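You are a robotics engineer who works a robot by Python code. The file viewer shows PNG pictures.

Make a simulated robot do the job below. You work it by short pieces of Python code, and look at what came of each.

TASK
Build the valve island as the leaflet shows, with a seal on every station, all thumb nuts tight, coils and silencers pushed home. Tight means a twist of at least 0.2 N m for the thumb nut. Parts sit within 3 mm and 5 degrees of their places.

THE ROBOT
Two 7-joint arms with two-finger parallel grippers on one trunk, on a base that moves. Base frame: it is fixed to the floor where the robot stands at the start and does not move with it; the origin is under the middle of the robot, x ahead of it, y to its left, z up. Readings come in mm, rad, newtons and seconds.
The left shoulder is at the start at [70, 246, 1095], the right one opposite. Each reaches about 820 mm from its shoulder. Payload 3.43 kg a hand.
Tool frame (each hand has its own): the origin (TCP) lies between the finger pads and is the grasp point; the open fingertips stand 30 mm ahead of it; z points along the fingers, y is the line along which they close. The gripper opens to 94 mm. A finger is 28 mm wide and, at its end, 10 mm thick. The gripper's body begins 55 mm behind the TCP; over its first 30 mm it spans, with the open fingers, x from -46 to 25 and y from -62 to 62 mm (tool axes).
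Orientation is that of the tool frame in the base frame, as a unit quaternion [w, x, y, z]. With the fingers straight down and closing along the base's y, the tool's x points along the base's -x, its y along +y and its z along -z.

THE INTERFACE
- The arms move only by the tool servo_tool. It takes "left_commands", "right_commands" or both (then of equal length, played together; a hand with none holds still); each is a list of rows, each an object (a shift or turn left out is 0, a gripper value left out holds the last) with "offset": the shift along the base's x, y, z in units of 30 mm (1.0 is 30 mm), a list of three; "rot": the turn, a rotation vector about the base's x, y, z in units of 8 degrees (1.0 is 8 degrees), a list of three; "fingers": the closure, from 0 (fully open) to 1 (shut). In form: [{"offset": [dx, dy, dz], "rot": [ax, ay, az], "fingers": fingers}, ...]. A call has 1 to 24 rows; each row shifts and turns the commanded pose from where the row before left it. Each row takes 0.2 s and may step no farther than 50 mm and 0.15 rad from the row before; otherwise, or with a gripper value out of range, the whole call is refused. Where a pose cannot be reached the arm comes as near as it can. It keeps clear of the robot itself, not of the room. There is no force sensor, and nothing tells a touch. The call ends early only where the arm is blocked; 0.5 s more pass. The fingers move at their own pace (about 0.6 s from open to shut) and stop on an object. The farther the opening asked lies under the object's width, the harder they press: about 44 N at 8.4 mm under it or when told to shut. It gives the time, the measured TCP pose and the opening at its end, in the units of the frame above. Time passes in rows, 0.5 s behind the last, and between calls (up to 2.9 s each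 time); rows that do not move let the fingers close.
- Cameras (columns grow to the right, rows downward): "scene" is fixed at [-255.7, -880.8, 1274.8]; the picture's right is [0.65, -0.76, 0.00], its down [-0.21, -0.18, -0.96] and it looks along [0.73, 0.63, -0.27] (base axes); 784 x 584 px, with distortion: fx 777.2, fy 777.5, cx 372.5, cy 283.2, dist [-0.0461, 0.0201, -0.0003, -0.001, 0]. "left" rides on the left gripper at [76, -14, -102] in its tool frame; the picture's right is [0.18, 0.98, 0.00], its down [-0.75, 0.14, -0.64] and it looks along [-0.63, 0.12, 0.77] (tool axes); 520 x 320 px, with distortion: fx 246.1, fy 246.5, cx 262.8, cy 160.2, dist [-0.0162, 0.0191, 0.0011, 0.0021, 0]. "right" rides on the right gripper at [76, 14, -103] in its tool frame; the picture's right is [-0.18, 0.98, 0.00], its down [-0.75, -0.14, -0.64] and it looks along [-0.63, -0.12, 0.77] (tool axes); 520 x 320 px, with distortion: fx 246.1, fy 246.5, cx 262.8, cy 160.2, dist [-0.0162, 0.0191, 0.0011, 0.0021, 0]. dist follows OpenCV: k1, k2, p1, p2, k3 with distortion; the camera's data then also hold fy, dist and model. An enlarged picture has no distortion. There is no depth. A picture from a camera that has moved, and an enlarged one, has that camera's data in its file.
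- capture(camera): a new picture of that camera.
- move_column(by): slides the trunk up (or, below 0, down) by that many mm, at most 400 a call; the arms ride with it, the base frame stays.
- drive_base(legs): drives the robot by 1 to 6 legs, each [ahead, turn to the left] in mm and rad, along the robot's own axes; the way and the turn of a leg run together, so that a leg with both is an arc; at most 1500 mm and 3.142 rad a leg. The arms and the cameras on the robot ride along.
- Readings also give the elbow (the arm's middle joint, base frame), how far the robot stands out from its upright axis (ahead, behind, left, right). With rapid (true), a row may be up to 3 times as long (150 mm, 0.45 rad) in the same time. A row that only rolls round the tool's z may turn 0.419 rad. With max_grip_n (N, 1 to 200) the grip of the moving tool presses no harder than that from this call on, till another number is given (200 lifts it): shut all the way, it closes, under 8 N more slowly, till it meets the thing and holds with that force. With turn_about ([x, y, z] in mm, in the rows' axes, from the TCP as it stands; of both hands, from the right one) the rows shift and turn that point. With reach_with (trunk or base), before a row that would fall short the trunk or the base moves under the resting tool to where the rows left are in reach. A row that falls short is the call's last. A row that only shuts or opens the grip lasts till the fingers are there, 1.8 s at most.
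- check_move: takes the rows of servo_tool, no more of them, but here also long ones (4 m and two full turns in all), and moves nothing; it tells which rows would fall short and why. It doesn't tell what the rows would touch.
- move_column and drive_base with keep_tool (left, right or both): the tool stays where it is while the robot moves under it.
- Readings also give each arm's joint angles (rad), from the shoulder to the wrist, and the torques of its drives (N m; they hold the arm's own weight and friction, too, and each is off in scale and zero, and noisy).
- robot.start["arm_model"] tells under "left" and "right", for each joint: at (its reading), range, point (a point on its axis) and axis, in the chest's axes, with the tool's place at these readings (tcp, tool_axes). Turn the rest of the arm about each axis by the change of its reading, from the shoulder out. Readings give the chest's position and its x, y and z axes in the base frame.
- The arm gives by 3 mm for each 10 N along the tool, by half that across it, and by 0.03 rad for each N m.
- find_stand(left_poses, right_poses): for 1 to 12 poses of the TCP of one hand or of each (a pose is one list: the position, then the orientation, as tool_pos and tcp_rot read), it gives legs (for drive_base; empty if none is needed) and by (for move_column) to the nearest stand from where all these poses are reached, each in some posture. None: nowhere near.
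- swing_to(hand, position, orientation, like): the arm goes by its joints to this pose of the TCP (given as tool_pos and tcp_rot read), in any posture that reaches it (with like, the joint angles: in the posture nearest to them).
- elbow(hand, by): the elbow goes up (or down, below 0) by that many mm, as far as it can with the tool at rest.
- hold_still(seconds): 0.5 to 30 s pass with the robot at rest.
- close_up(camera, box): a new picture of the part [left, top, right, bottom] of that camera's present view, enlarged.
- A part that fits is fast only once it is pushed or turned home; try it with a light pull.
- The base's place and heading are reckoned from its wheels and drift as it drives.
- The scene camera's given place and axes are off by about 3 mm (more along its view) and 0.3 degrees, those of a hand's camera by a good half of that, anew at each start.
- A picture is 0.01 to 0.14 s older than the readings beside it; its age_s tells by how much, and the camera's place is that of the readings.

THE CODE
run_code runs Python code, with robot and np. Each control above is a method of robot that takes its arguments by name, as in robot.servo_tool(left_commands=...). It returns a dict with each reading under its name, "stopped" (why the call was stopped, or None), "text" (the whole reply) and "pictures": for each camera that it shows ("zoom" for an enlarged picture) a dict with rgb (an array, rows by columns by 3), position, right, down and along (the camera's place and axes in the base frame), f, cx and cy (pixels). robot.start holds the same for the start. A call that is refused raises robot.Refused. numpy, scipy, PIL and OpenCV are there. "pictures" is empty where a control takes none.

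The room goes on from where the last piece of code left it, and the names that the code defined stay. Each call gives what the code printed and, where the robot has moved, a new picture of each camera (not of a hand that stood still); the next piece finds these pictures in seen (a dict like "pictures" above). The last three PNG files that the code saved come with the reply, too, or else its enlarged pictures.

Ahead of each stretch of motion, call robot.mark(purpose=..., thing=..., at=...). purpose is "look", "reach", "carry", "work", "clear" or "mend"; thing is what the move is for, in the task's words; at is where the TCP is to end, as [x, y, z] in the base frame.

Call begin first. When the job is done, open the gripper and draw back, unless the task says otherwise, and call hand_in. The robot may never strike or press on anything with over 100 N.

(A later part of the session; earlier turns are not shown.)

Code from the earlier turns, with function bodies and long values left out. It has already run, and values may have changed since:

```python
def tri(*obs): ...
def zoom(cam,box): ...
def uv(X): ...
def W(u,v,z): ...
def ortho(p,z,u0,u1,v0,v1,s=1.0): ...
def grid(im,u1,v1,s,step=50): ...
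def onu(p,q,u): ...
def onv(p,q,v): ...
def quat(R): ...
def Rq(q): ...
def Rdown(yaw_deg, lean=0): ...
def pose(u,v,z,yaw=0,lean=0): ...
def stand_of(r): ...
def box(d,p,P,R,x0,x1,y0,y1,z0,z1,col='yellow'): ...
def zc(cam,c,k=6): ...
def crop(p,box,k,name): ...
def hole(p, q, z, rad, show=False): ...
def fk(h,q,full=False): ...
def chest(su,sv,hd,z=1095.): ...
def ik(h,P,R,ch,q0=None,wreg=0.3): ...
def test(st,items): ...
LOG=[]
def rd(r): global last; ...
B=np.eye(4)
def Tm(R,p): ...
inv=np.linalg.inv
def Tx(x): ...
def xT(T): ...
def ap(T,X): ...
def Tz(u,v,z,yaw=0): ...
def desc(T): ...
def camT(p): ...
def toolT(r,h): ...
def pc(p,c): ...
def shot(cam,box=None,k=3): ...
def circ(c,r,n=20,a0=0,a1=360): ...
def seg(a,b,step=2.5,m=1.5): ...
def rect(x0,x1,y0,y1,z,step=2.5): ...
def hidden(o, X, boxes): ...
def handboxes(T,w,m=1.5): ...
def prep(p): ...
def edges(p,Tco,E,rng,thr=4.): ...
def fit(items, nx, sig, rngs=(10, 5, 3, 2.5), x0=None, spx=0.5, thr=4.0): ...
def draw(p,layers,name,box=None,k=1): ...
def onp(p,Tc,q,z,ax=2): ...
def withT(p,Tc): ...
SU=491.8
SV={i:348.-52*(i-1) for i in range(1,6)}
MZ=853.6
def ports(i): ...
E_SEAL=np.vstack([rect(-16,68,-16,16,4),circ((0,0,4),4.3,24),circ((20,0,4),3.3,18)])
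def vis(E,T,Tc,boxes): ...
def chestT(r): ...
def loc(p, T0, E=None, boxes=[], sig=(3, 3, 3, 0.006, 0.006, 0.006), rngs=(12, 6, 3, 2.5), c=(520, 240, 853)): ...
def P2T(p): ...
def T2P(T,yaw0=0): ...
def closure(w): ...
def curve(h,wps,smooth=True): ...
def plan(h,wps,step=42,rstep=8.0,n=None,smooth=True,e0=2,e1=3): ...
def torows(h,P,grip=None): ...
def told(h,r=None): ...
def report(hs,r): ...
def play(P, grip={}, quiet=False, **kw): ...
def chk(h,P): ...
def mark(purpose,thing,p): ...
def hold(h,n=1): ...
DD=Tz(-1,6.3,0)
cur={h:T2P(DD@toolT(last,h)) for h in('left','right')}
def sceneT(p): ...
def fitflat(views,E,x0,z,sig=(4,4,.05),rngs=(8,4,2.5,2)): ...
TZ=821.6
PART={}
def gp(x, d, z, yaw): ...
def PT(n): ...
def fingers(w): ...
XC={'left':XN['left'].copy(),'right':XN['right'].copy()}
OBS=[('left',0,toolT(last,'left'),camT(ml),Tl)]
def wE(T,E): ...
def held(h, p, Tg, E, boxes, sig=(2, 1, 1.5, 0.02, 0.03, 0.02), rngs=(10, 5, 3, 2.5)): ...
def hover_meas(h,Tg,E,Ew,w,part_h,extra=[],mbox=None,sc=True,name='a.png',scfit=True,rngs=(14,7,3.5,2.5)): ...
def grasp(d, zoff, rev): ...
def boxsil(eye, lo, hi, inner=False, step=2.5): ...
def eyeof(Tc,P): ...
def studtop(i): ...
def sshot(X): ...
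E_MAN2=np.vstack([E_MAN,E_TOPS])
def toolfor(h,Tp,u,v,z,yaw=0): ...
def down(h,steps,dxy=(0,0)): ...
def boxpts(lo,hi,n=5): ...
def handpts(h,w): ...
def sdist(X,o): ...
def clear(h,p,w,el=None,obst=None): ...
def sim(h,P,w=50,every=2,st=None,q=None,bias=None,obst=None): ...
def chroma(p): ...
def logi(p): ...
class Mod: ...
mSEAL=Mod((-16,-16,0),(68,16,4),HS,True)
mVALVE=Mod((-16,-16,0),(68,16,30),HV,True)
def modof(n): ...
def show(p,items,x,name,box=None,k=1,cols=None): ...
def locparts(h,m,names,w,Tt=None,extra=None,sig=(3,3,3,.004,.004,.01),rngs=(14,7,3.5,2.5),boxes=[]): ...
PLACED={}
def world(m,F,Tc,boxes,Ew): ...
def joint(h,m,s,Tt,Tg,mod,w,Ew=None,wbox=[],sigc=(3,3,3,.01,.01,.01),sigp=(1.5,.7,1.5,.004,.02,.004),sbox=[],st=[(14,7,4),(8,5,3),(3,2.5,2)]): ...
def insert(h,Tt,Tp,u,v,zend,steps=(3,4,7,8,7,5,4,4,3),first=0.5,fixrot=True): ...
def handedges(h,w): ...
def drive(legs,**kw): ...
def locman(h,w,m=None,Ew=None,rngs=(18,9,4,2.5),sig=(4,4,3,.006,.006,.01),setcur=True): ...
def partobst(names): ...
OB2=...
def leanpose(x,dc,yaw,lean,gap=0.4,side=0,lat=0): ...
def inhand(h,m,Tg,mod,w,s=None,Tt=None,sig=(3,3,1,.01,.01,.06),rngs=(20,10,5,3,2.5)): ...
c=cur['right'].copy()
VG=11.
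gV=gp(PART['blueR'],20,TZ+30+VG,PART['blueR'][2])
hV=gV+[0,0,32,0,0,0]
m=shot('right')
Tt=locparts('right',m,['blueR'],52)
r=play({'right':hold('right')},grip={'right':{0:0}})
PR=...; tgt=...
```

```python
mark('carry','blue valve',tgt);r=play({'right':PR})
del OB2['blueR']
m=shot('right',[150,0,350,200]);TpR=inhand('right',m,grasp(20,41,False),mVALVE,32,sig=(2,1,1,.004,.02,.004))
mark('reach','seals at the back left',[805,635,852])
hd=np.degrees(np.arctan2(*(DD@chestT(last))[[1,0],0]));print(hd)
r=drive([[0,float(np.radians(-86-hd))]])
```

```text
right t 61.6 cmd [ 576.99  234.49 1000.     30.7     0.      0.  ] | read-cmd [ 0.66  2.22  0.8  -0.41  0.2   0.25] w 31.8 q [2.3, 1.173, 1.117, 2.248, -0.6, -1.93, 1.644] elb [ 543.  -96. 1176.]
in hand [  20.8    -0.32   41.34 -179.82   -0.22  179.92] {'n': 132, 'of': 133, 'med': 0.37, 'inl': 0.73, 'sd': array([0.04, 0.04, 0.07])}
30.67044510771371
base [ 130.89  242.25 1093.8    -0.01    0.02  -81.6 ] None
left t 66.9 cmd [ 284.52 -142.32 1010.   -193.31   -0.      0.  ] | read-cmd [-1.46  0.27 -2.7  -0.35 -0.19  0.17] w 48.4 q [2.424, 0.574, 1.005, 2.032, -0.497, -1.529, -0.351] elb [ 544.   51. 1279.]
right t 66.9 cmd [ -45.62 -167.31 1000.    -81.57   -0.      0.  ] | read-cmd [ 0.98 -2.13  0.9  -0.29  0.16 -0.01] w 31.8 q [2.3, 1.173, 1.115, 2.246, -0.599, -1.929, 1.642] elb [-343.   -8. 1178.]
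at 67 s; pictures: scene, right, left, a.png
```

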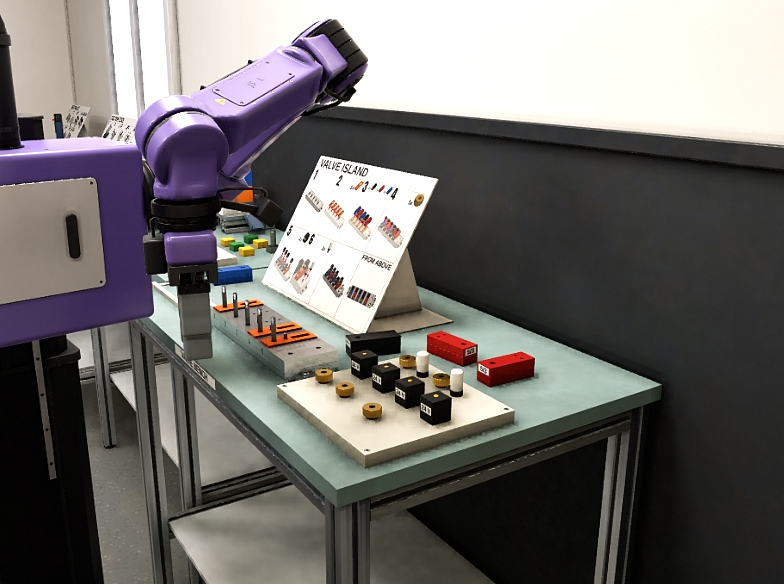

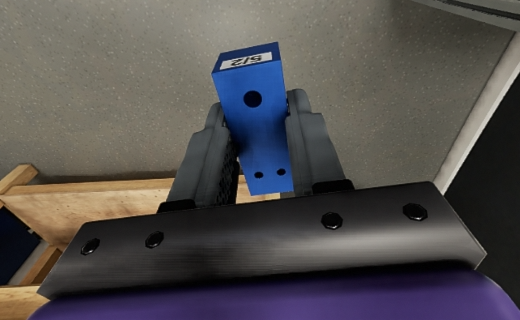

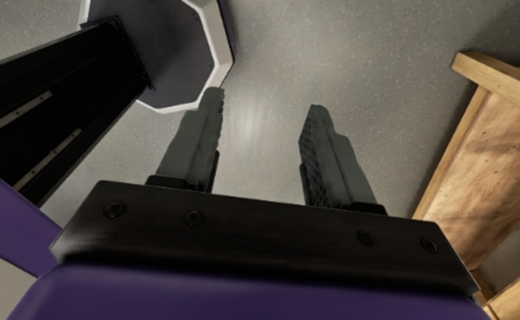

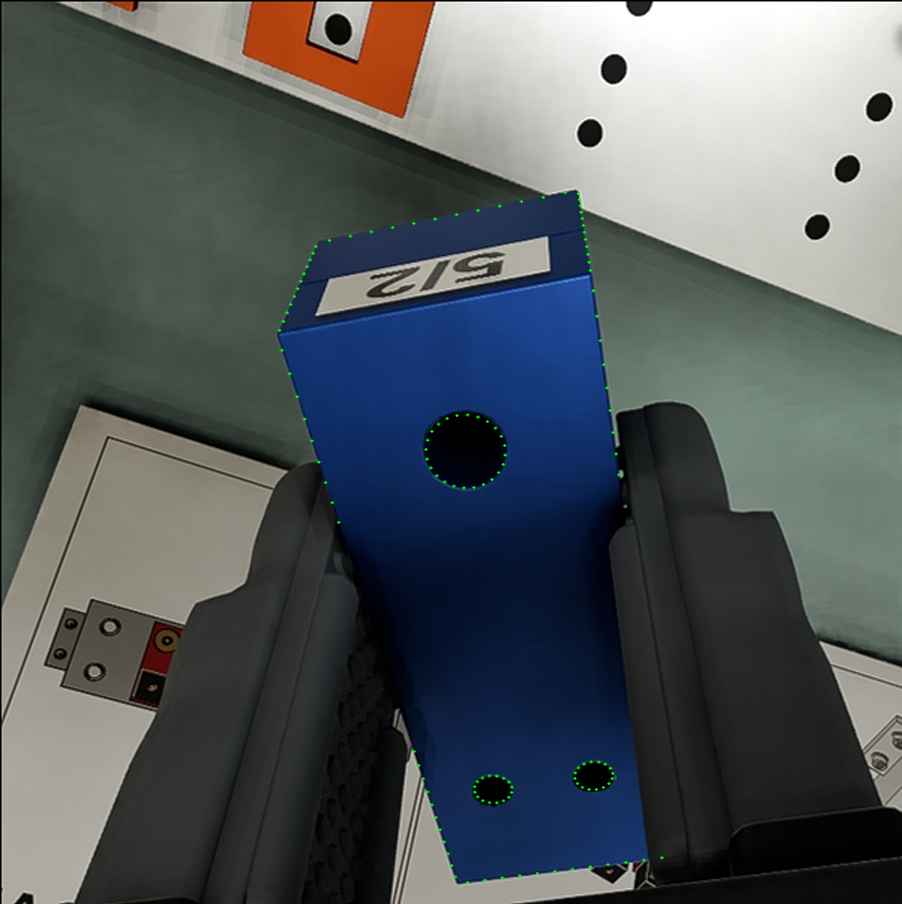

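```python
Tl_=P2T(cur['left']);s=sshot(ap(Tl_,[0,0,0.]))
draw(s,[(inv(sceneT(s))@Tl_,fingers(48),(255,255,0))],'b.png')
```

```text
at 67 s; pictures: b.png
```

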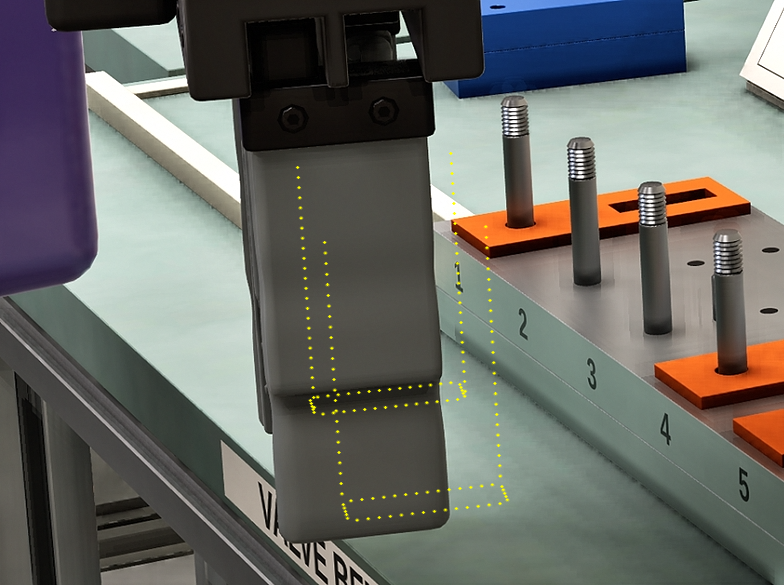

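```python
C0=DD@chestT(last);c0=C0[:3,3]*[1,1,0]
Dc=Tz(*c0,-1.5)@Tz(*(-c0),0);DD=Dc@DD
for h in cur: cur[h]=T2P(Dc@P2T(cur[h]),cur[h][3]);cur[h][2]-=3
r=drive([[-430,-0.035]])
```

```text
base [  86.6   667.48 1094.4     0.01    0.09  -85.14] None
left t 69.7 cmd [ 216.16  274.15 1007.   -196.86   -0.      0.  ] | read-cmd [-0.1  -0.63 -0.3  -0.34 -0.3   0.21] w 48.4 q [2.424, 0.574, 1.005, 2.032, -0.497, -1.529, -0.351] elb [ 492.  452. 1275.]
right t 69.7 cmd [-114.89  269.61  997.    -85.11   -0.      0.  ] | read-cmd [-1.6  -3.    3.3  -0.44  0.09  0.07] w 31.8 q [2.3, 1.173, 1.115, 2.246, -0.599, -1.929, 1.642] elb [-399.  447. 1176.]
at 70 s; pictures: scene, right, left
```

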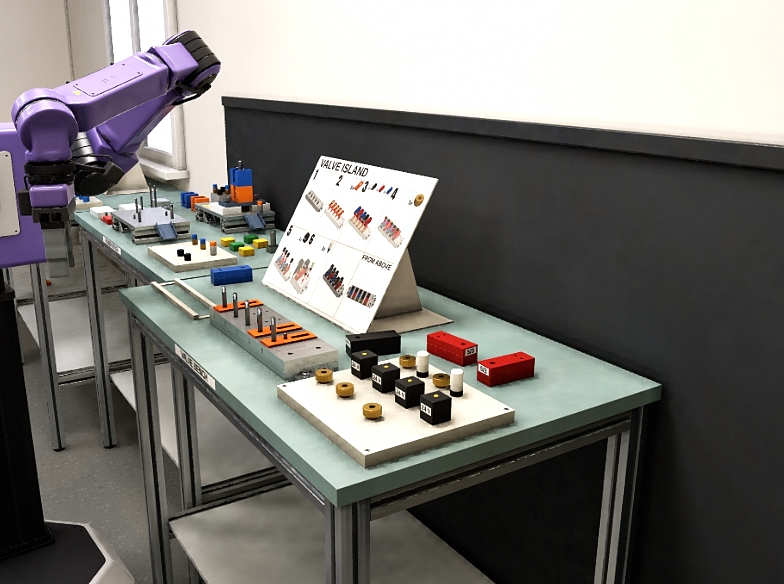

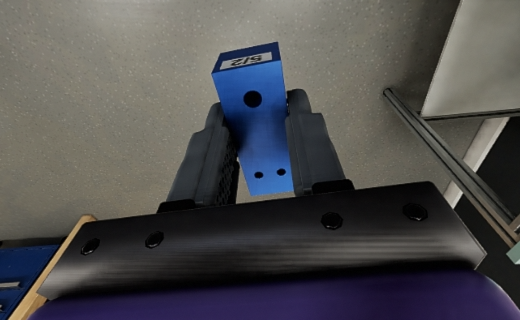

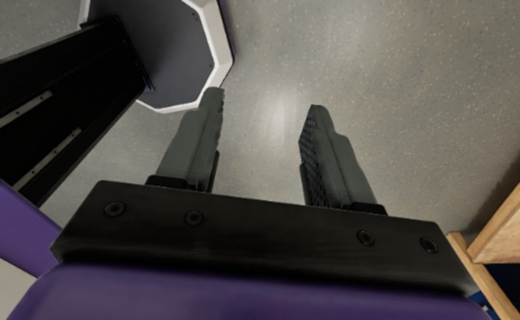

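```python
OB2.update(partobst(['blueL']))
gD=gp(PART['D'],20,TZ+30.3,PART['D'][2]-360);hD=gD+[-3,12,50,0,0,0];print(gD)
PL=plan('left',[(450,320,995,-195),(630,490,975,-194),(745,625,935,-193),hD],step=46);print(len(PL))
q=sim('left',PL,48,2,obst=OB2);sim('left',[gD],48,1,q=q,obst=OB2);chk('left',np.vstack([PL,gD]))
```

```text
[ 805.71  635.32  851.9  -192.91    0.      0.  ]
18
0 [ 239.  275. 1006. -197.    0.    0.] [ 2.44  0.65  0.97  2.07 -0.52 -1.54 -0.37] 0.0 elb [ 507.  462. 1272.] []
2 [ 328.  285. 1002. -196.    0.    0.] [ 2.55  0.94  0.82  2.16 -0.57 -1.66 -0.46] 0.0 elb [ 568.  516. 1240.] []
4 [ 415.  308.  997. -195.    0.    0.] [ 2.7   1.28  0.67  2.22 -0.61 -1.92 -0.5 ] 0.0 elb [ 615.  578. 1175.] []
6 [ 496.  346.  991. -195.    0.    0.] [ 2.7   1.71  0.78  2.24 -0.51 -2.46 -0.35] 0.0 elb [ 627.  633. 1067.] []
8 [ 560.  409.  985. -194.    0.    0.] [ 2.36  2.01  1.22  2.28 -0.28 -2.84 -0.29] 0.0 elb [ 606.  703. 1019.] []
10 [ 619.  478.  977. -194.    0.    0.] [ 2.12  2.24  1.5   2.26 -0.33 -2.84 -0.6 ] 0.0 elb [ 571.  772. 1012.] []
12 [ 674.  547.  964. -194.    0.    0.] [ 2.06  2.43  1.59  2.16 -0.42 -2.84 -0.92] 0.0 elb [ 535.  812. 1001.] [(8.8, 'cam', 'leaf'), (23.1, 'fingers', 'leaf')]
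14 [ 730.  614.  942. -193.    0.    0.] [ 2.11  2.53  1.61  1.98 -0.58 -2.84 -1.23] 0.0 elb [513. 823. 983.] [(4.0, 'fingers', 'leaf'), (12.0, 'body', 'leaf'), (24.6, 'cam', 'leaf'), (37.4, 'flange', 'leaf')]
16 [ 790.  644.  910. -193.    0.    0.] [ 2.29  2.48  1.56  1.72 -0.83 -2.84 -1.49] 0.0 elb [526. 793. 957.] [(29.4, 'body', 'leaf'), (29.5, 'wrist', 'leaf'), (38.5, 'fore', 'leaf')]
17 [ 803.  647.  902. -193.    0.    0.] [ 2.34  2.46  1.54  1.66 -0.89 -2.84 -1.55] 0.0 elb [530. 783. 951.] [(29.8, 'wrist', 'leaf'), (35.9, 'body', 'leaf'), (38.8, 'fore', 'leaf')]
0 [ 806.  635.  852. -193.    0.    0.] [ 2.56  2.52  1.44  1.64 -1.17 -2.78 -1.69] 0.0 elb [520. 751. 910.] [(18.3, 'wrist', 'leaf'), (27.3, 'fore', 'leaf'), (30.1, 'fingers', 'foot'), (35.1, 'body', 'leaf')]
left 19 every row is in reach
at 70 s; pictures: scene
```

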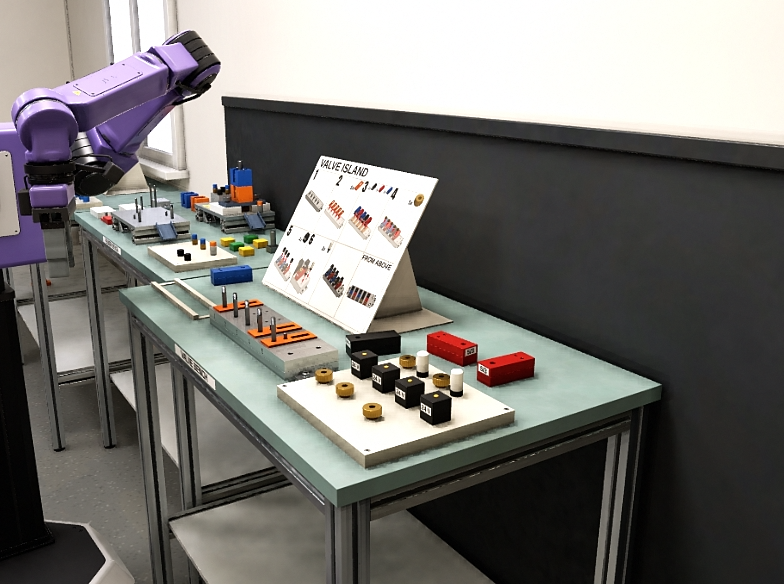

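```python
OB2['nb']=(np.eye(4),(490,700,700),(940,1600,885))
PART['E']=np.array([897.5,510.,-86.])
def seqsim(h,st,q,start,segs,obst=OB2,verbose=True):
    ch=chest(*st);Bi=inv(B);keep=cur[h].copy();cur[h]=np.array(start,float)
    for name,wps,w in segs:
        P=plan(h,wps,step=30,rstep=6);lo=2000;me=0;wc=(99,);qs=[]
        for p in P:
            T=Bi@P2T(p);q,e,el,wr=ik(h,T[:3,3],T[:3,:3],ch,q);lo=min(lo,el[2]);me=max(me,e);qs.append(q)
            c=[c for c in clear(h,p,w,el,obst) if not(c[1]=='fingers' and c[2] in('man','studs','blueL','foot'))][0];wc=min(wc,c+(tuple(p[:3].round()),))
        cur[h]=P[-1];print(f'{name:7s}',q,'err',round(me,1),'elb',el.round(),'low',round(lo),wc)
    cur[h]=keep;return q
def turned(h,d):
    C0=DD@chestT(last);c0=C0[:3,3]*[1,1,0];return T2P(Tz(*c0,d)@Tz(*(-c0),0)@P2T(cur[h]),cur[h][3]+d)
gE=leanpose(PART['E'],8,-84,36,gap=.4,side=-1,lat=-5);print(gE,ap(P2T(gE),[0,0,-190.]))
for hd in(-62,-52):
    print('heading',hd);st=(86.6,667.5,hd)
    s2=np.array([SU+20,SV[2],935,0,0,0]);s3=np.array([SU-5,SV[3],938,0,36,0])
    segs=[('toD',[(560,470,985,-185),(690,640,940,-193),hD,gD],48),
     ('D>st2',[gD+[-5,10,45,0,0,0],(690,640,945,-140),(560,470,950,-50),s2,s2-[0,0,50,0,0,0]],32),
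     ('toE',[s2,(600,520,960,-30,10),(740,660,930,-70,28),(870,630,890,-84,36),gE],46),
     ('E>st3',[(870,630,890,-84,36),(740,660,945,-70,36),(580,500,960,-30,36),s3,s3-[0,0,50,0,0,0]],32),
     ('toBlue',[s3,(560,450,960,-90,15),(618,619,900,-187),(618,619,862,-187)],50),
     ('blue>1',[(618,619,920,-170),(560,480,960,-80),(SU+20,SV[1],945,0),(SU+20,SV[1],898,0)],32)]
    seqsim('left',st,np.array(last['left_joint angles']),turned('left',hd+85.14),segs)
```

```text
[891.89 507.89 854.5  -84.    36.    -1.  ] [ 876.92  618.59 1008.19]
heading -62
toD     [ 2.95  2.14  0.6   1.59 -1.22 -2.43 -1.66] err 0.0 elb [558. 843. 951.] low 951 (-9.3, 'elbow', 'nb', (np.float64(806.0), np.float64(635.0), np.float64(852.0)))
D>st2   [ 2.06  0.67  0.88  1.69 -0.81 -1.4   2.29] err 0.0 elb [ 584.  602. 1192.] low 959 (-1.3, 'elbow', 'nb', (np.float64(805.0), np.float64(639.0), np.float64(866.0)))
toE     [ 2.95  1.62 -0.    1.26 -0.81 -1.01 -0.63] err 14.2 elb [ 604.  834. 1074.] low 908 (-50.0, 'elbow', 'nb', (np.float64(773.0), np.float64(658.0), np.float64(922.0)))
E>st3   [ 1.9   0.33  1.01  1.58 -1.15 -1.86  2.89] err 34.4 elb [ 526.  514. 1171.] low 932 (-11.3, 'elbow', 'nb', (np.float64(644.0), np.float64(595.0), np.float64(956.0)))
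toBlue  [ 2.11  2.13  1.03  2.33 -1.1  -2.11 -1.2 ] err 0.0 elb [ 515.  936. 1014.] low 1014 (33.8, 'fingers', 'leaf', (np.float64(618.0), np.float64(619.0), np.float64(862.0)))
blue>1  [ 1.85  0.96  1.23  1.9  -0.94 -1.69  2.5 ] err 0.0 elb [ 619.  662. 1137.] low 1017 (41.0, 'fingers', 'leaf', (np.float64(618.0), np.float64(619.0), np.float64(874.0)))
heading -52
toD     [ 2.34  1.34  0.5   1.48 -0.93 -1.52 -1.99] err 0.0 elb [ 590.  876. 1132.] low 1054 (15.6, 'fingers', 'nb', (np.float64(805.0), np.float64(643.0), np.float64(880.0)))
D>st2   [ 1.98  0.38  0.94  1.46 -0.71 -1.4   2.18] err 0.0 elb [ 551.  609. 1189.] low 1057 (20.8, 'wrist', 'leaf', (np.float64(805.0), np.float64(639.0), np.float64(866.0)))
toE     [ 1.94  1.03  0.57  0.98 -0.11 -0.92 -0.96] err 0.0 elb [ 612.  784. 1131.] low 970 (-1.9, 'cam', 'nb', (np.float64(888.0), np.float64(566.0), np.float64(867.0)))
E>st3   [ 1.86  0.05  1.03  1.35 -1.13 -1.79  2.73] err 8.6 elb [ 489.  535. 1165.] low 981 (-1.2, 'cam', 'nb', (np.float64(886.0), np.float64(580.0), np.float64(869.0)))
toBlue  [ 2.06  1.71  0.97  2.23 -1.11 -1.84 -1.23] err 0.0 elb [ 549.  947. 1073.] low 1073 (33.8, 'fingers', 'leaf', (np.float64(618.0), np.float64(619.0), np.float64(862.0)))
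blue>1  [ 1.86  0.64  1.19  1.7  -0.88 -1.61  2.38] err 0.0 elb [ 591.  667. 1157.] low 1073 (41.0, 'fingers', 'leaf', (np.float64(618.0), np.float64(619.0), np.float64(874.0)))
at 70 s; pictures: none, as the robot has not moved
```

```python
OB2['nb']=(np.eye(4),(490,700,700),(940,1600,822));OB2['nbtray']=(np.eye(4),(530,750,700),(695,1020,880));OB2['nbbl']=(np.eye(4),(700,800,700),(840,960,876))
for hd in(-50,-45):
    print('heading',hd);st=(86.6,667.5,hd)
    s3=np.array([SU+20,SV[3],935,0,0,0]);s2=np.array([SU-5,SV[2],938,0,36,0])
    segs=[('toD',[(600,510,975,-180),(700,640,940,-190),hD,gD],48),
     ('D>st3',[gD+[-5,10,45,0,0,0],(690,640,945,-150),(590,480,950,-70),s3,s3-[0,0,50,0,0,0]],32),
     ('toE',[s3,(620,510,960,-30,0),(720,655,935,-60,8),(810,650,905,-78,25),(875,590,880,-84,36),gE],46),
     ('E>st2',[(875,590,880,-84,36),(810,640,915,-78,36),(700,620,950,-60,36),(590,480,960,-30,36),s2,s2-[0,0,50,0,0,0]],32),
     ('toBlue',[s2,(560,450,960,-90,15),(618,619,900,-187),(618,619,862,-187)],50),
     ('blue>1',[(618,619,920,-170),(560,480,960,-80),(SU+20,SV[1],945,0),(SU+20,SV[1],898,0)],32)]
    seqsim('left',st,np.array(last['left_joint angles']),turned('left',hd+85.14),segs)
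```

```text
heading -50
toD     [ 2.27  1.25  0.54  1.45 -0.89 -1.47 -2.02] err 0.0 elb [ 590.  872. 1143.] low 1086 (18.3, 'wrist', 'leaf', (np.float64(806.0), np.float64(635.0), np.float64(852.0)))
D>st3   [ 1.88  0.14  0.96  1.11 -0.59 -1.47  2.08] err 0.0 elb [ 513.  567. 1168.] low 1081 (20.9, 'wrist', 'leaf', (np.float64(805.0), np.float64(639.0), np.float64(866.0)))
toE     [ 1.86  0.98  0.68  0.94 -0.15 -0.94 -0.93] err 0.0 elb [ 610.  786. 1123.] low 1045 (15.6, 'body', 'wall', (np.float64(892.0), np.float64(508.0), np.float64(854.0)))
E>st2   [ 1.92  0.14  1.03  1.58 -1.15 -1.79  2.83] err 0.0 elb [ 511.  570. 1181.] low 1014 (15.9, 'body', 'wall', (np.float64(891.0), np.float64(522.0), np.float64(858.0)))
toBlue  [ 2.04  1.62  0.97  2.2  -1.11 -1.79 -1.24] err 0.0 elb [ 553.  947. 1084.] low 1084 (33.8, 'fingers', 'leaf', (np.float64(618.0), np.float64(619.0), np.float64(862.0)))
blue>1  [ 1.86  0.58  1.19  1.66 -0.87 -1.6   2.36] err 0.0 elb [ 584.  668. 1159.] low 1085 (41.0, 'fingers', 'leaf', (np.float64(618.0), np.float64(619.0), np.float64(874.0)))
heading -45
toD     [ 2.13  1.05  0.59  1.36 -0.79 -1.4  -2.08] err 0.0 elb [ 586.  861. 1158.] low 1153 (18.3, 'wrist', 'leaf', (np.float64(806.0), np.float64(635.0), np.float64(852.0)))
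D>st3   [ 1.85 -0.03  0.95  0.93 -0.51 -1.51  2.01] err 0.0 elb [ 486.  569. 1157.] low 1148 (20.9, 'wrist', 'leaf', (np.float64(805.0), np.float64(639.0), np.float64(866.0)))
toE     [ 1.72  0.83  0.83  0.79 -0.16 -1.01 -0.9 ] err 0.0 elb [ 601.  782. 1108.] low 1108 (15.6, 'body', 'wall', (np.float64(892.0), np.float64(508.0), np.float64(854.0)))
E>st2   [ 1.93  0.    1.02  1.47 -1.14 -1.73  2.74] err 0.0 elb [ 489.  579. 1181.] low 1050 (15.9, 'body', 'wall', (np.float64(891.0), np.float64(522.0), np.float64(858.0)))
toBlue  [ 2.03  1.42  0.96  2.13 -1.09 -1.68 -1.28] err 0.0 elb [ 558.  944. 1109.] low 1109 (33.8, 'fingers', 'leaf', (np.float64(618.0), np.float64(619.0), np.float64(862.0)))
blue>1  [ 1.87  0.42  1.17  1.55 -0.82 -1.56  2.28] err 0.0 elb [ 565.  670. 1166.] low 1111 (41.0, 'fingers', 'leaf', (np.float64(618.0), np.float64(619.0), np.float64(874.0)))
at 70 s; pictures: none, as the robot has not moved
```

```python
r=drive([[0,float(np.radians(39.5))]])
m=shot('left');Tc=P2T(cur['left'])@XC['left']
draw(m,[(inv(Tc),E_MAN2,(255,0,0))],'a.png')
```

```text
base [  86.51  668.5  1094.9    -0.02    0.02  -45.93] None
left t 72.3 cmd [ 435.55  445.62 1007.   -157.65   -0.      0.  ] | read-cmd [ 0.14 -1.22  0.   -0.34 -0.35  0.1 ] w 48.4 q [2.423, 0.572, 1.005, 2.03, -0.497, -1.527, -0.353] elb [ 536.  754. 1277.]
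right t 72.3 cmd [181.9  232.84 997.   -45.9   -0.     0.  ] | read-cmd [ 2.02 -2.38  3.7  -0.31  0.22  0.14] w 31.8 q [2.304, 1.171, 1.114, 2.246, -0.599, -1.929, 1.642] elb [-147.  190. 1177.]
at 72 s; pictures: scene, right, left, a.png
```

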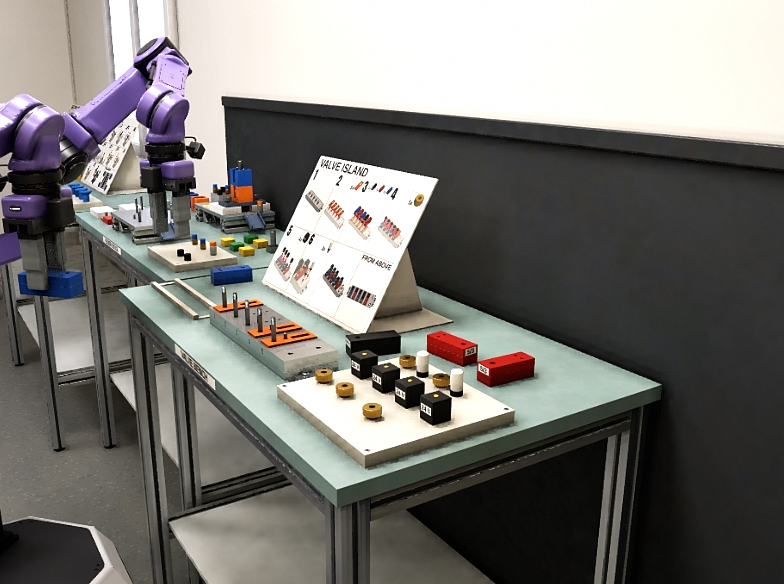

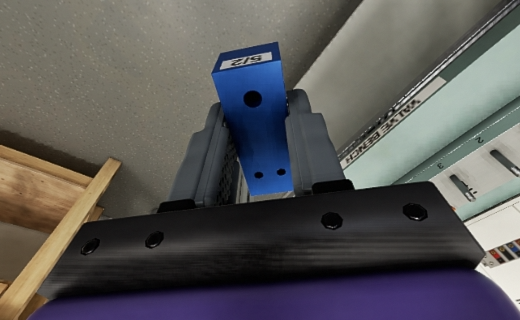

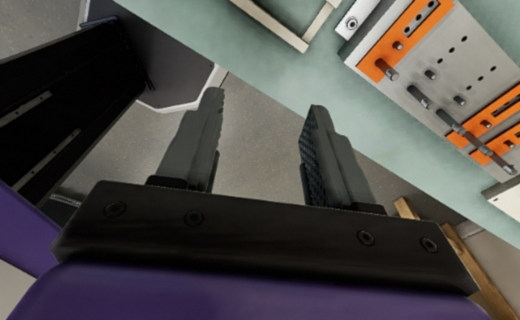

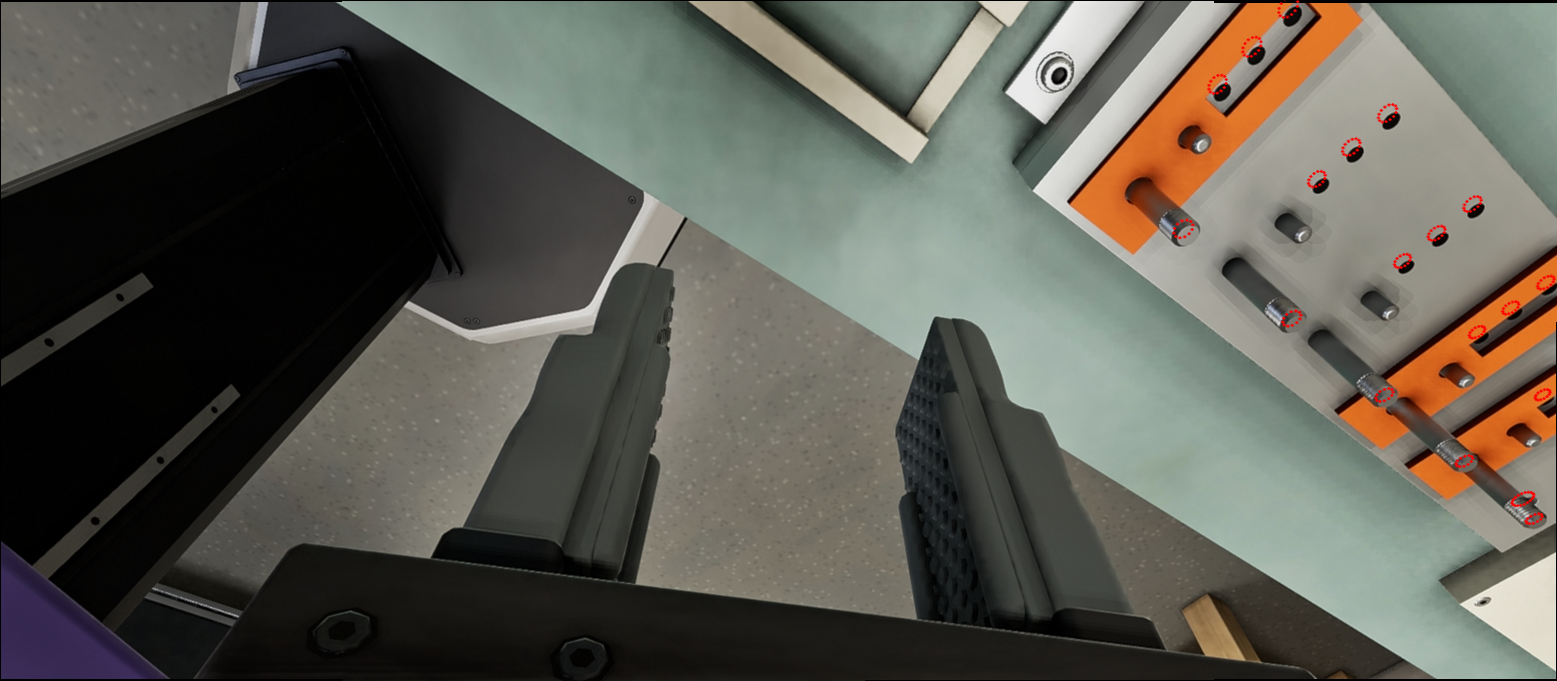

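```python
def refix(h,T):
    # planar odometry correction from a measured tool pose
    global DD
    a=told(h);b=T2P(T,a[3]);dy=b[3]-a[3]
    Dc=Tz(b[0],b[1],0,dy)@Tz(-a[0],-a[1],0,0);DD=Dc@DD
    for k in cur:
        if k!=h: cur[k]=T2P(Dc@P2T(cur[k]),cur[k][3])
    print('refix',b[:2]-a[:2],dy)
Tt=locman('left',48,m);refix('left',Tt);cur['left'][4:]=0
hD=gD+[-1,4,26,0,0,0]
PL=plan('left',[(590,520,975,-175),(700,640,940,-188),(785,648,900,-193),hD],step=46);print(len(PL))
q=sim('left',PL,48,1,obst=OB2)
```

```text
tool [ 436.78  447.97 1008.32 -157.63    0.11    0.38] d [1.24 2.35 1.32 0.02 0.11 0.38] told-true [-1.1  -3.57 -1.32 -0.36 -0.46 -0.29] {'n': 143, 'of': 169, 'med': 0.54, 'inl': 0.84, 'sd': array([0.19, 0.14, 0.35])}
refix [1.1  3.57] 0.360641032996341
12
0 [ 458.  454. 1004. -160.    0.    0.] [ 2.42  0.62  0.97  2.03 -0.52 -1.53 -0.44] 0.0 elb [ 541.  770. 1272.] []
1 [ 499.  469.  996. -165.    0.    0.] [ 2.43  0.71  0.9   2.02 -0.56 -1.55 -0.61] 0.0 elb [ 551.  793. 1260.] []
2 [ 538.  488.  988. -169.    0.    0.] [ 2.44  0.8   0.83  2.   -0.6  -1.57 -0.78] 0.0 elb [ 558.  816. 1247.] []
3 [ 576.  511.  979. -173.    0.    0.] [ 2.45  0.9   0.77  1.98 -0.64 -1.6  -0.94] 0.0 elb [ 563.  840. 1233.] []
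4 [ 610.  538.  970. -177.    0.    0.] [ 2.47  1.    0.71  1.97 -0.69 -1.63 -1.09] 0.0 elb [ 565.  866. 1217.] []
5 [ 635.  574.  962. -181.    0.    0.] [ 2.53  1.13  0.64  1.97 -0.73 -1.7  -1.2 ] 0.0 elb [ 563.  899. 1195.] []
6 [ 660.  610.  954. -184.    0.    0.] [ 2.58  1.27  0.59  1.97 -0.78 -1.79 -1.31] 0.0 elb [ 558.  929. 1168.] [(38.2, 'cam', 'leaf'), (38.3, 'fingers', 'leaf')]
7 [ 693.  638.  943. -187.    0.    0.] [ 2.59  1.35  0.56  1.9  -0.82 -1.82 -1.46] 0.0 elb [ 554.  943. 1148.] [(33.9, 'fingers', 'leaf')]
8 [ 734.  645.  927. -191.    0.    0.] [ 2.5   1.29  0.56  1.74 -0.84 -1.73 -1.69] 0.0 elb [ 560.  930. 1156.] [(24.9, 'body', 'leaf'), (34.6, 'fingers', 'leaf')]
9 [ 774.  648.  908. -193.    0.    0.] [ 2.38  1.21  0.57  1.57 -0.82 -1.61 -1.89] 0.0 elb [ 570.  906. 1163.] [(29.3, 'body', 'leaf'), (37.7, 'wrist', 'leaf')]
10 [ 796.  645.  889. -193.    0.    0.] [ 2.27  1.14  0.58  1.45 -0.8  -1.53 -2.  ] 0.0 elb [ 578.  885. 1164.] [(27.0, 'wrist', 'leaf'), (33.5, 'body', 'leaf'), (36.0, 'fore', 'leaf')]
11 [ 805.  639.  878. -193.    0.    0.] [ 2.21  1.09  0.59  1.39 -0.78 -1.48 -2.04] 0.0 elb [ 582.  872. 1163.] [(21.3, 'wrist', 'leaf'), (30.3, 'fore', 'leaf'), (31.6, 'body', 'leaf'), (35.6, 'fingers', 'nb')]
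at 72 s; pictures: a.png
```

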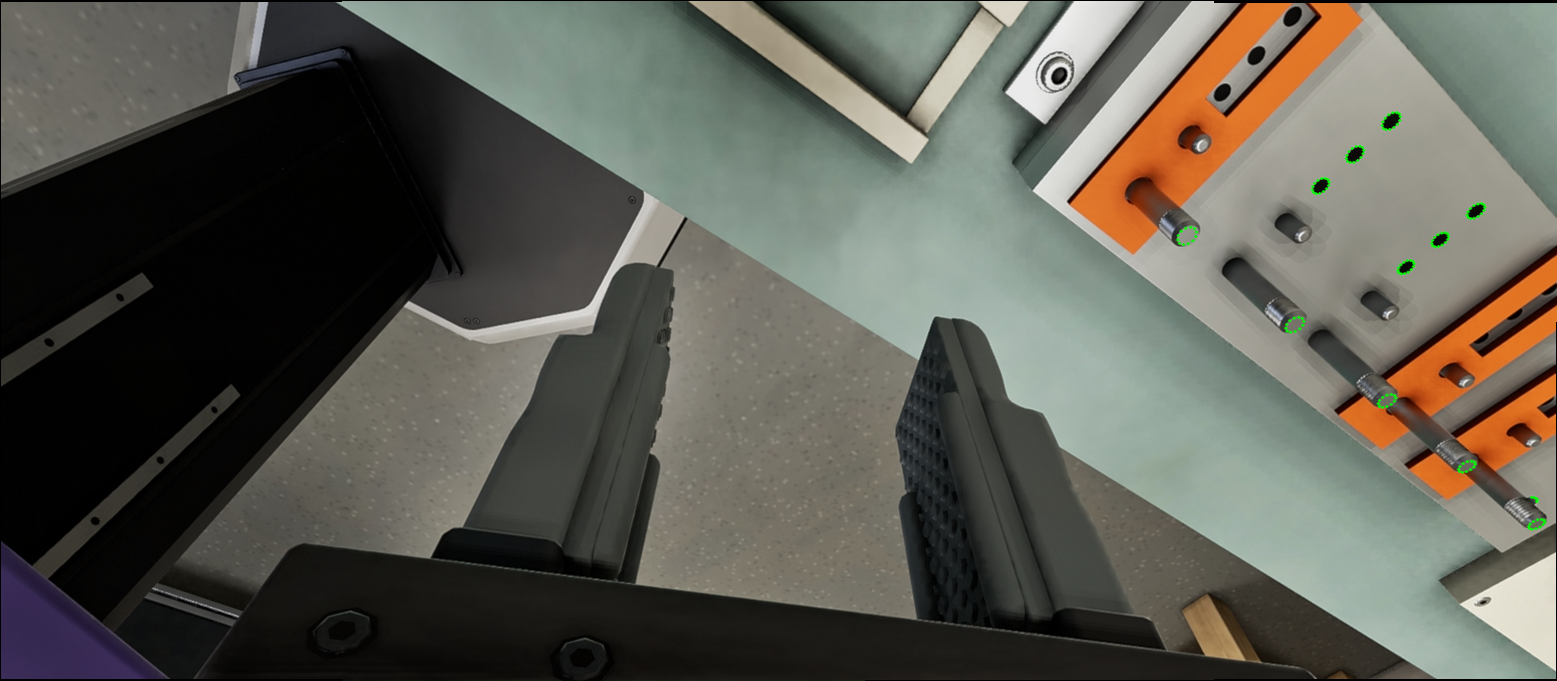

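```python
mark('reach','seal',gD);r=play({'left':PL})
m=shot('left');Tt=locparts('left',m,['D','blueL'],48,sig=(4,4,3,.004,.004,.01),rngs=(20,10,5,2.5))
Tt=locparts('left',m,['D'],48,Tt=Tt,sig=(2,2,2,.002,.002,.01),rngs=(6,3,2.5))
```

```text
left t 75.5 cmd [ 804.71  639.32  877.9  -192.91    0.      0.  ] | read-cmd [-0.8  -0.14 -1.6  -0.   -0.11  0.03] w 48.4 q [2.075, 1.166, 0.817, 1.395, -0.859, -1.583, -1.977] elb [ 584.  882. 1140.]
tool [ 803.29  638.01  876.1  -192.89    0.99   -0.23] d [-1.42 -1.31 -1.8   0.02  0.99 -0.23] {'n': 124, 'of': 132, 'med': 0.23, 'inl': 0.98, 'sd': array([0.07, 0.18, 0.12])}
tool [ 803.37  638.02  875.99 -192.9     1.12   -0.27] d [-1.35 -1.3  -1.91  0.01  1.12 -0.27] {'n': 125, 'of': 132, 'med': 0.2, 'inl': 0.99, 'sd': array([0.06, 0.1 , 0.11])}
at 75 s; pictures: scene, left, a.png
```

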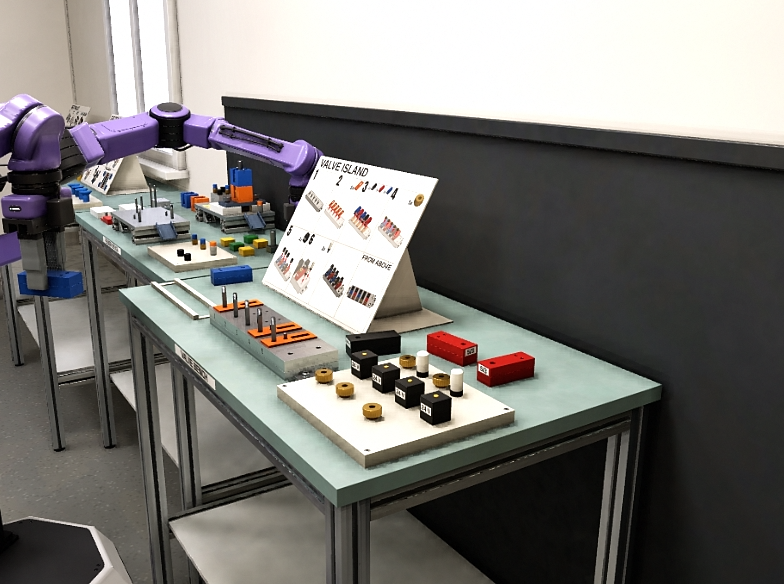

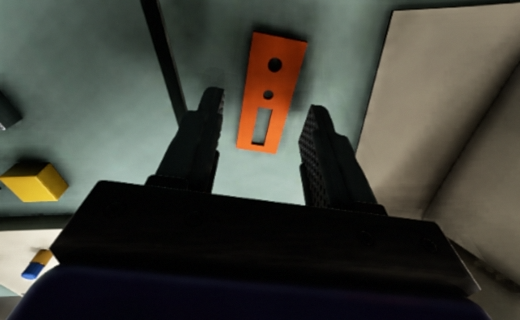

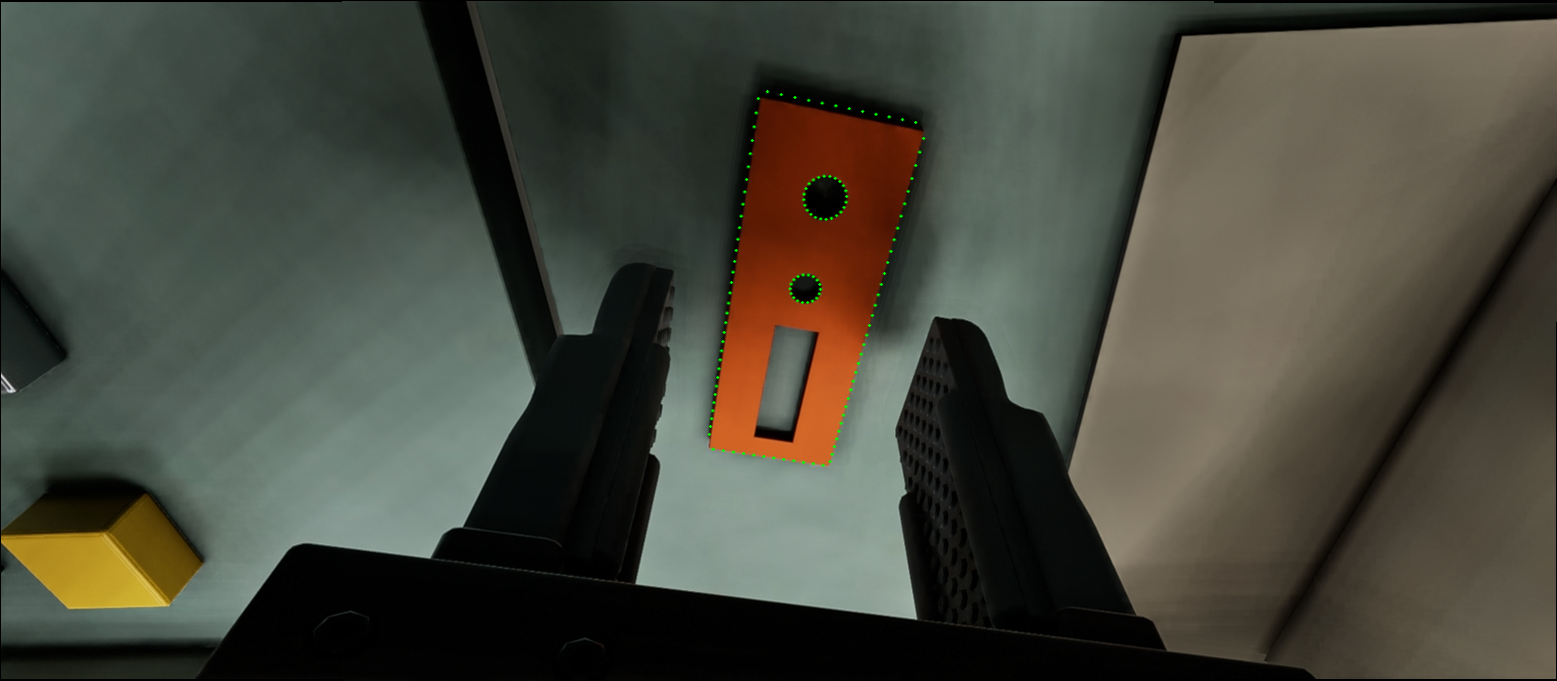

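```python
def locseal(h,m,n,w,Tt=None,sig=(3,3,3,.002,.002,.01),rngs=(10,5,3,2)):
    Tt=P2T(cur[h]) if Tt is None else Tt;X=XC[h];E=vis(E_SEAL,PT(n),Tt@X,handboxes(Tt,w,2.5))
    items=[(m,lambda x: inv(Tt@Tx(x)@X)@PT(n),E)]
    x,i=fit(items,6,np.array(sig),rngs);T=Tt@Tx(x);i['sd']=i['sd'][:3]
    show(m,items,x,'a.png');print('tool',T2P(T,cur[h][3]),'d',T2P(T,cur[h][3])-cur[h],i);return T
T0=P2T(np.r_[T2P(Tt,-193)[:4],0,0])
Tt=locseal('left',m,'D',48,T0)
print(told('left'))
```

```text
tool [ 803.3   638.14  878.04 -192.92    0.02   -0.  ] d [-1.41 -1.18  0.14 -0.01  0.02 -0.  ] {'n': 132, 'of': 132, 'med': 0.2, 'inl': 0.99, 'sd': array([0.06, 0.1 , 0.11])}
[ 803.92  639.18  876.3  -192.91   -0.11    0.03]
at 75 s; pictures: a.png
```

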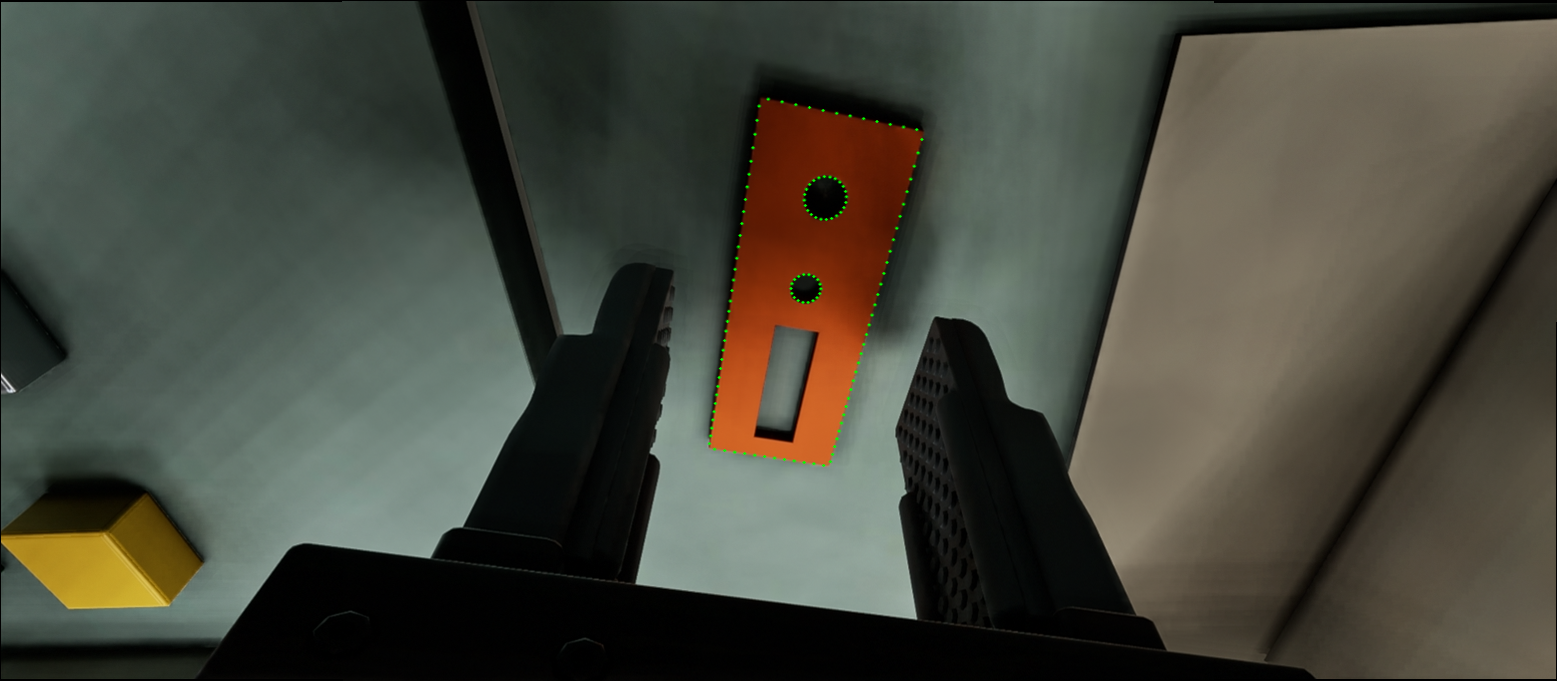

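```python
cur['left']=T2P(Tt,-193)
g=gD+[0,0,0.1,0,0,0]
r=play({'left':np.array([g+[-.8,1,16,0,0,0],g+[0,0,6,0,0,0],g+[0,0,1.5,0,0,0],g])})
m=shot('left',[170,0,350,170]);Tt=locseal('left',m,'D',48)
print([l['left_joint torques'] for l in LOG[-2:]])
```

```text
left t 76.6 cmd [ 805.71  635.32  852.   -192.91    0.      0.  ] | read-cmd [ 1.69  2.28 -2.6  -0.   -0.25 -0.05] w 48.4 q [2.011, 1.138, 0.806, 1.365, -0.876, -1.497, -2.019] elb [ 587.  874. 1133.]
tool [ 805.92  635.    851.91 -192.92    0.04   -0.  ] d [ 0.21 -0.32 -0.09 -0.01  0.04 -0.  ] {'n': 113, 'of': 132, 'med': 0.17, 'inl': 0.91, 'sd': array([0.05, 0.05, 0.1 ])}
[[13.02, -6.6, 8.85, -2.68, -0.11, -0.05, -0.04], [12.39, -5.97, 8.65, -3.02, -0.09, -0.04, -0.12]]
at 77 s; pictures: scene, left, a.png
```

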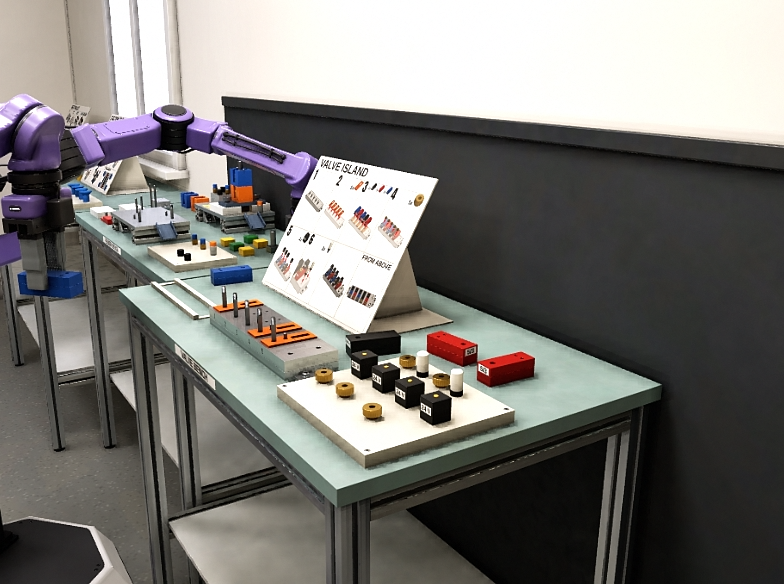

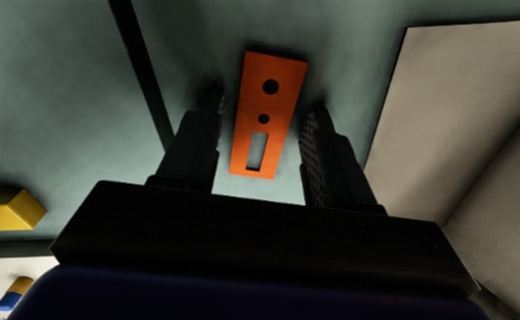

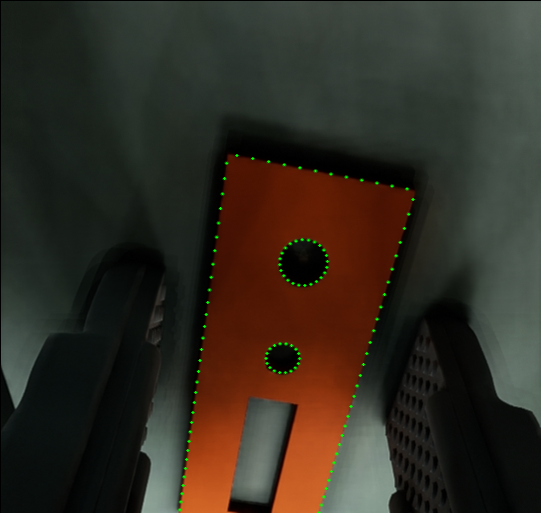

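```python
cur['left']=T2P(Tt,-193);c=cur['left'].copy()
r=play({'left':hold('left')},grip={'left':{0:0}})
tgt=np.array([SU+20,SV[3],932.5,0,0,0])
PL=plan('left',[c+[-6,10,40,8,0,0],(700,640,945,-150),(590,470,952,-70),tgt+[3,14,16,-5,0,0],tgt],rstep=8.4);print(len(PL))
q=sim('left',PL,32,3,obst=OB2);chk('left',PL)
```

```text
left t 77.4 cmd [ 805.92  635.    851.91 -192.92    0.04   -0.  ] | read-cmd [ 1.51  2.5  -2.71  0.01 -0.15  0.03] w 31.4 q [2.011, 1.138, 0.806, 1.363, -0.876, -1.497, -2.021] elb [ 589.  874. 1134.]
25
0 [ 804.  641.  872. -190.    0.   -0.] [ 2.07  1.17  0.81  1.4  -0.86 -1.57 -1.92] 0.0 elb [ 584.  882. 1138.] [(22.6, 'wrist', 'leaf'), (31.6, 'fore', 'leaf'), (32.8, 'body', 'leaf'), (37.1, 'fingers', 'nb')]
3 [ 745.  643.  933. -165.    0.   -0.] [ 2.28  1.33  0.84  1.69 -0.84 -1.83 -1.21] 0.0 elb [ 565.  927. 1137.] [(26.3, 'body', 'leaf')]
6 [ 682.  634.  947. -140.    0.    0.] [ 2.35  1.41  0.86  1.93 -0.82 -1.94 -0.54] 0.0 elb [ 556.  945. 1127.] []
9 [ 645.  592.  950. -115.    0.    0.] [ 2.31  1.29  0.88  1.99 -0.8  -1.85 -0.01] 0.0 elb [ 567.  918. 1149.] []
12 [615. 527. 952. -91.   0.   0.] [ 2.23  1.05  0.94  1.93 -0.77 -1.72  0.5 ] 0.0 elb [ 581.  859. 1180.] []
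15 [585. 459. 952. -66.   0.   0.] [ 2.15  0.81  1.01  1.81 -0.73 -1.64  0.99] 0.0 elb [ 582.  790. 1199.] []
18 [553. 380. 952. -41.   0.   0.] [ 2.06  0.54  1.07  1.59 -0.67 -1.61  1.46] 0.0 elb [ 567.  710. 1204.] [(39.6, 'fingers', 'studs')]
21 [525. 294. 950. -16.   0.   0.] [ 1.96  0.23  1.11  1.24 -0.59 -1.65  1.87] 0.0 elb [ 530.  626. 1191.] [(22.7, 'fingers', 'studs')]
24 [512. 244. 933.   0.   0.   0.] [ 1.86  0.02  1.11  0.94 -0.55 -1.68  2.11] 0.0 elb [ 494.  577. 1164.] [(4.5, 'fingers', 'studs')]
left 25 every row is in reach
at 77 s; pictures: scene, left
```

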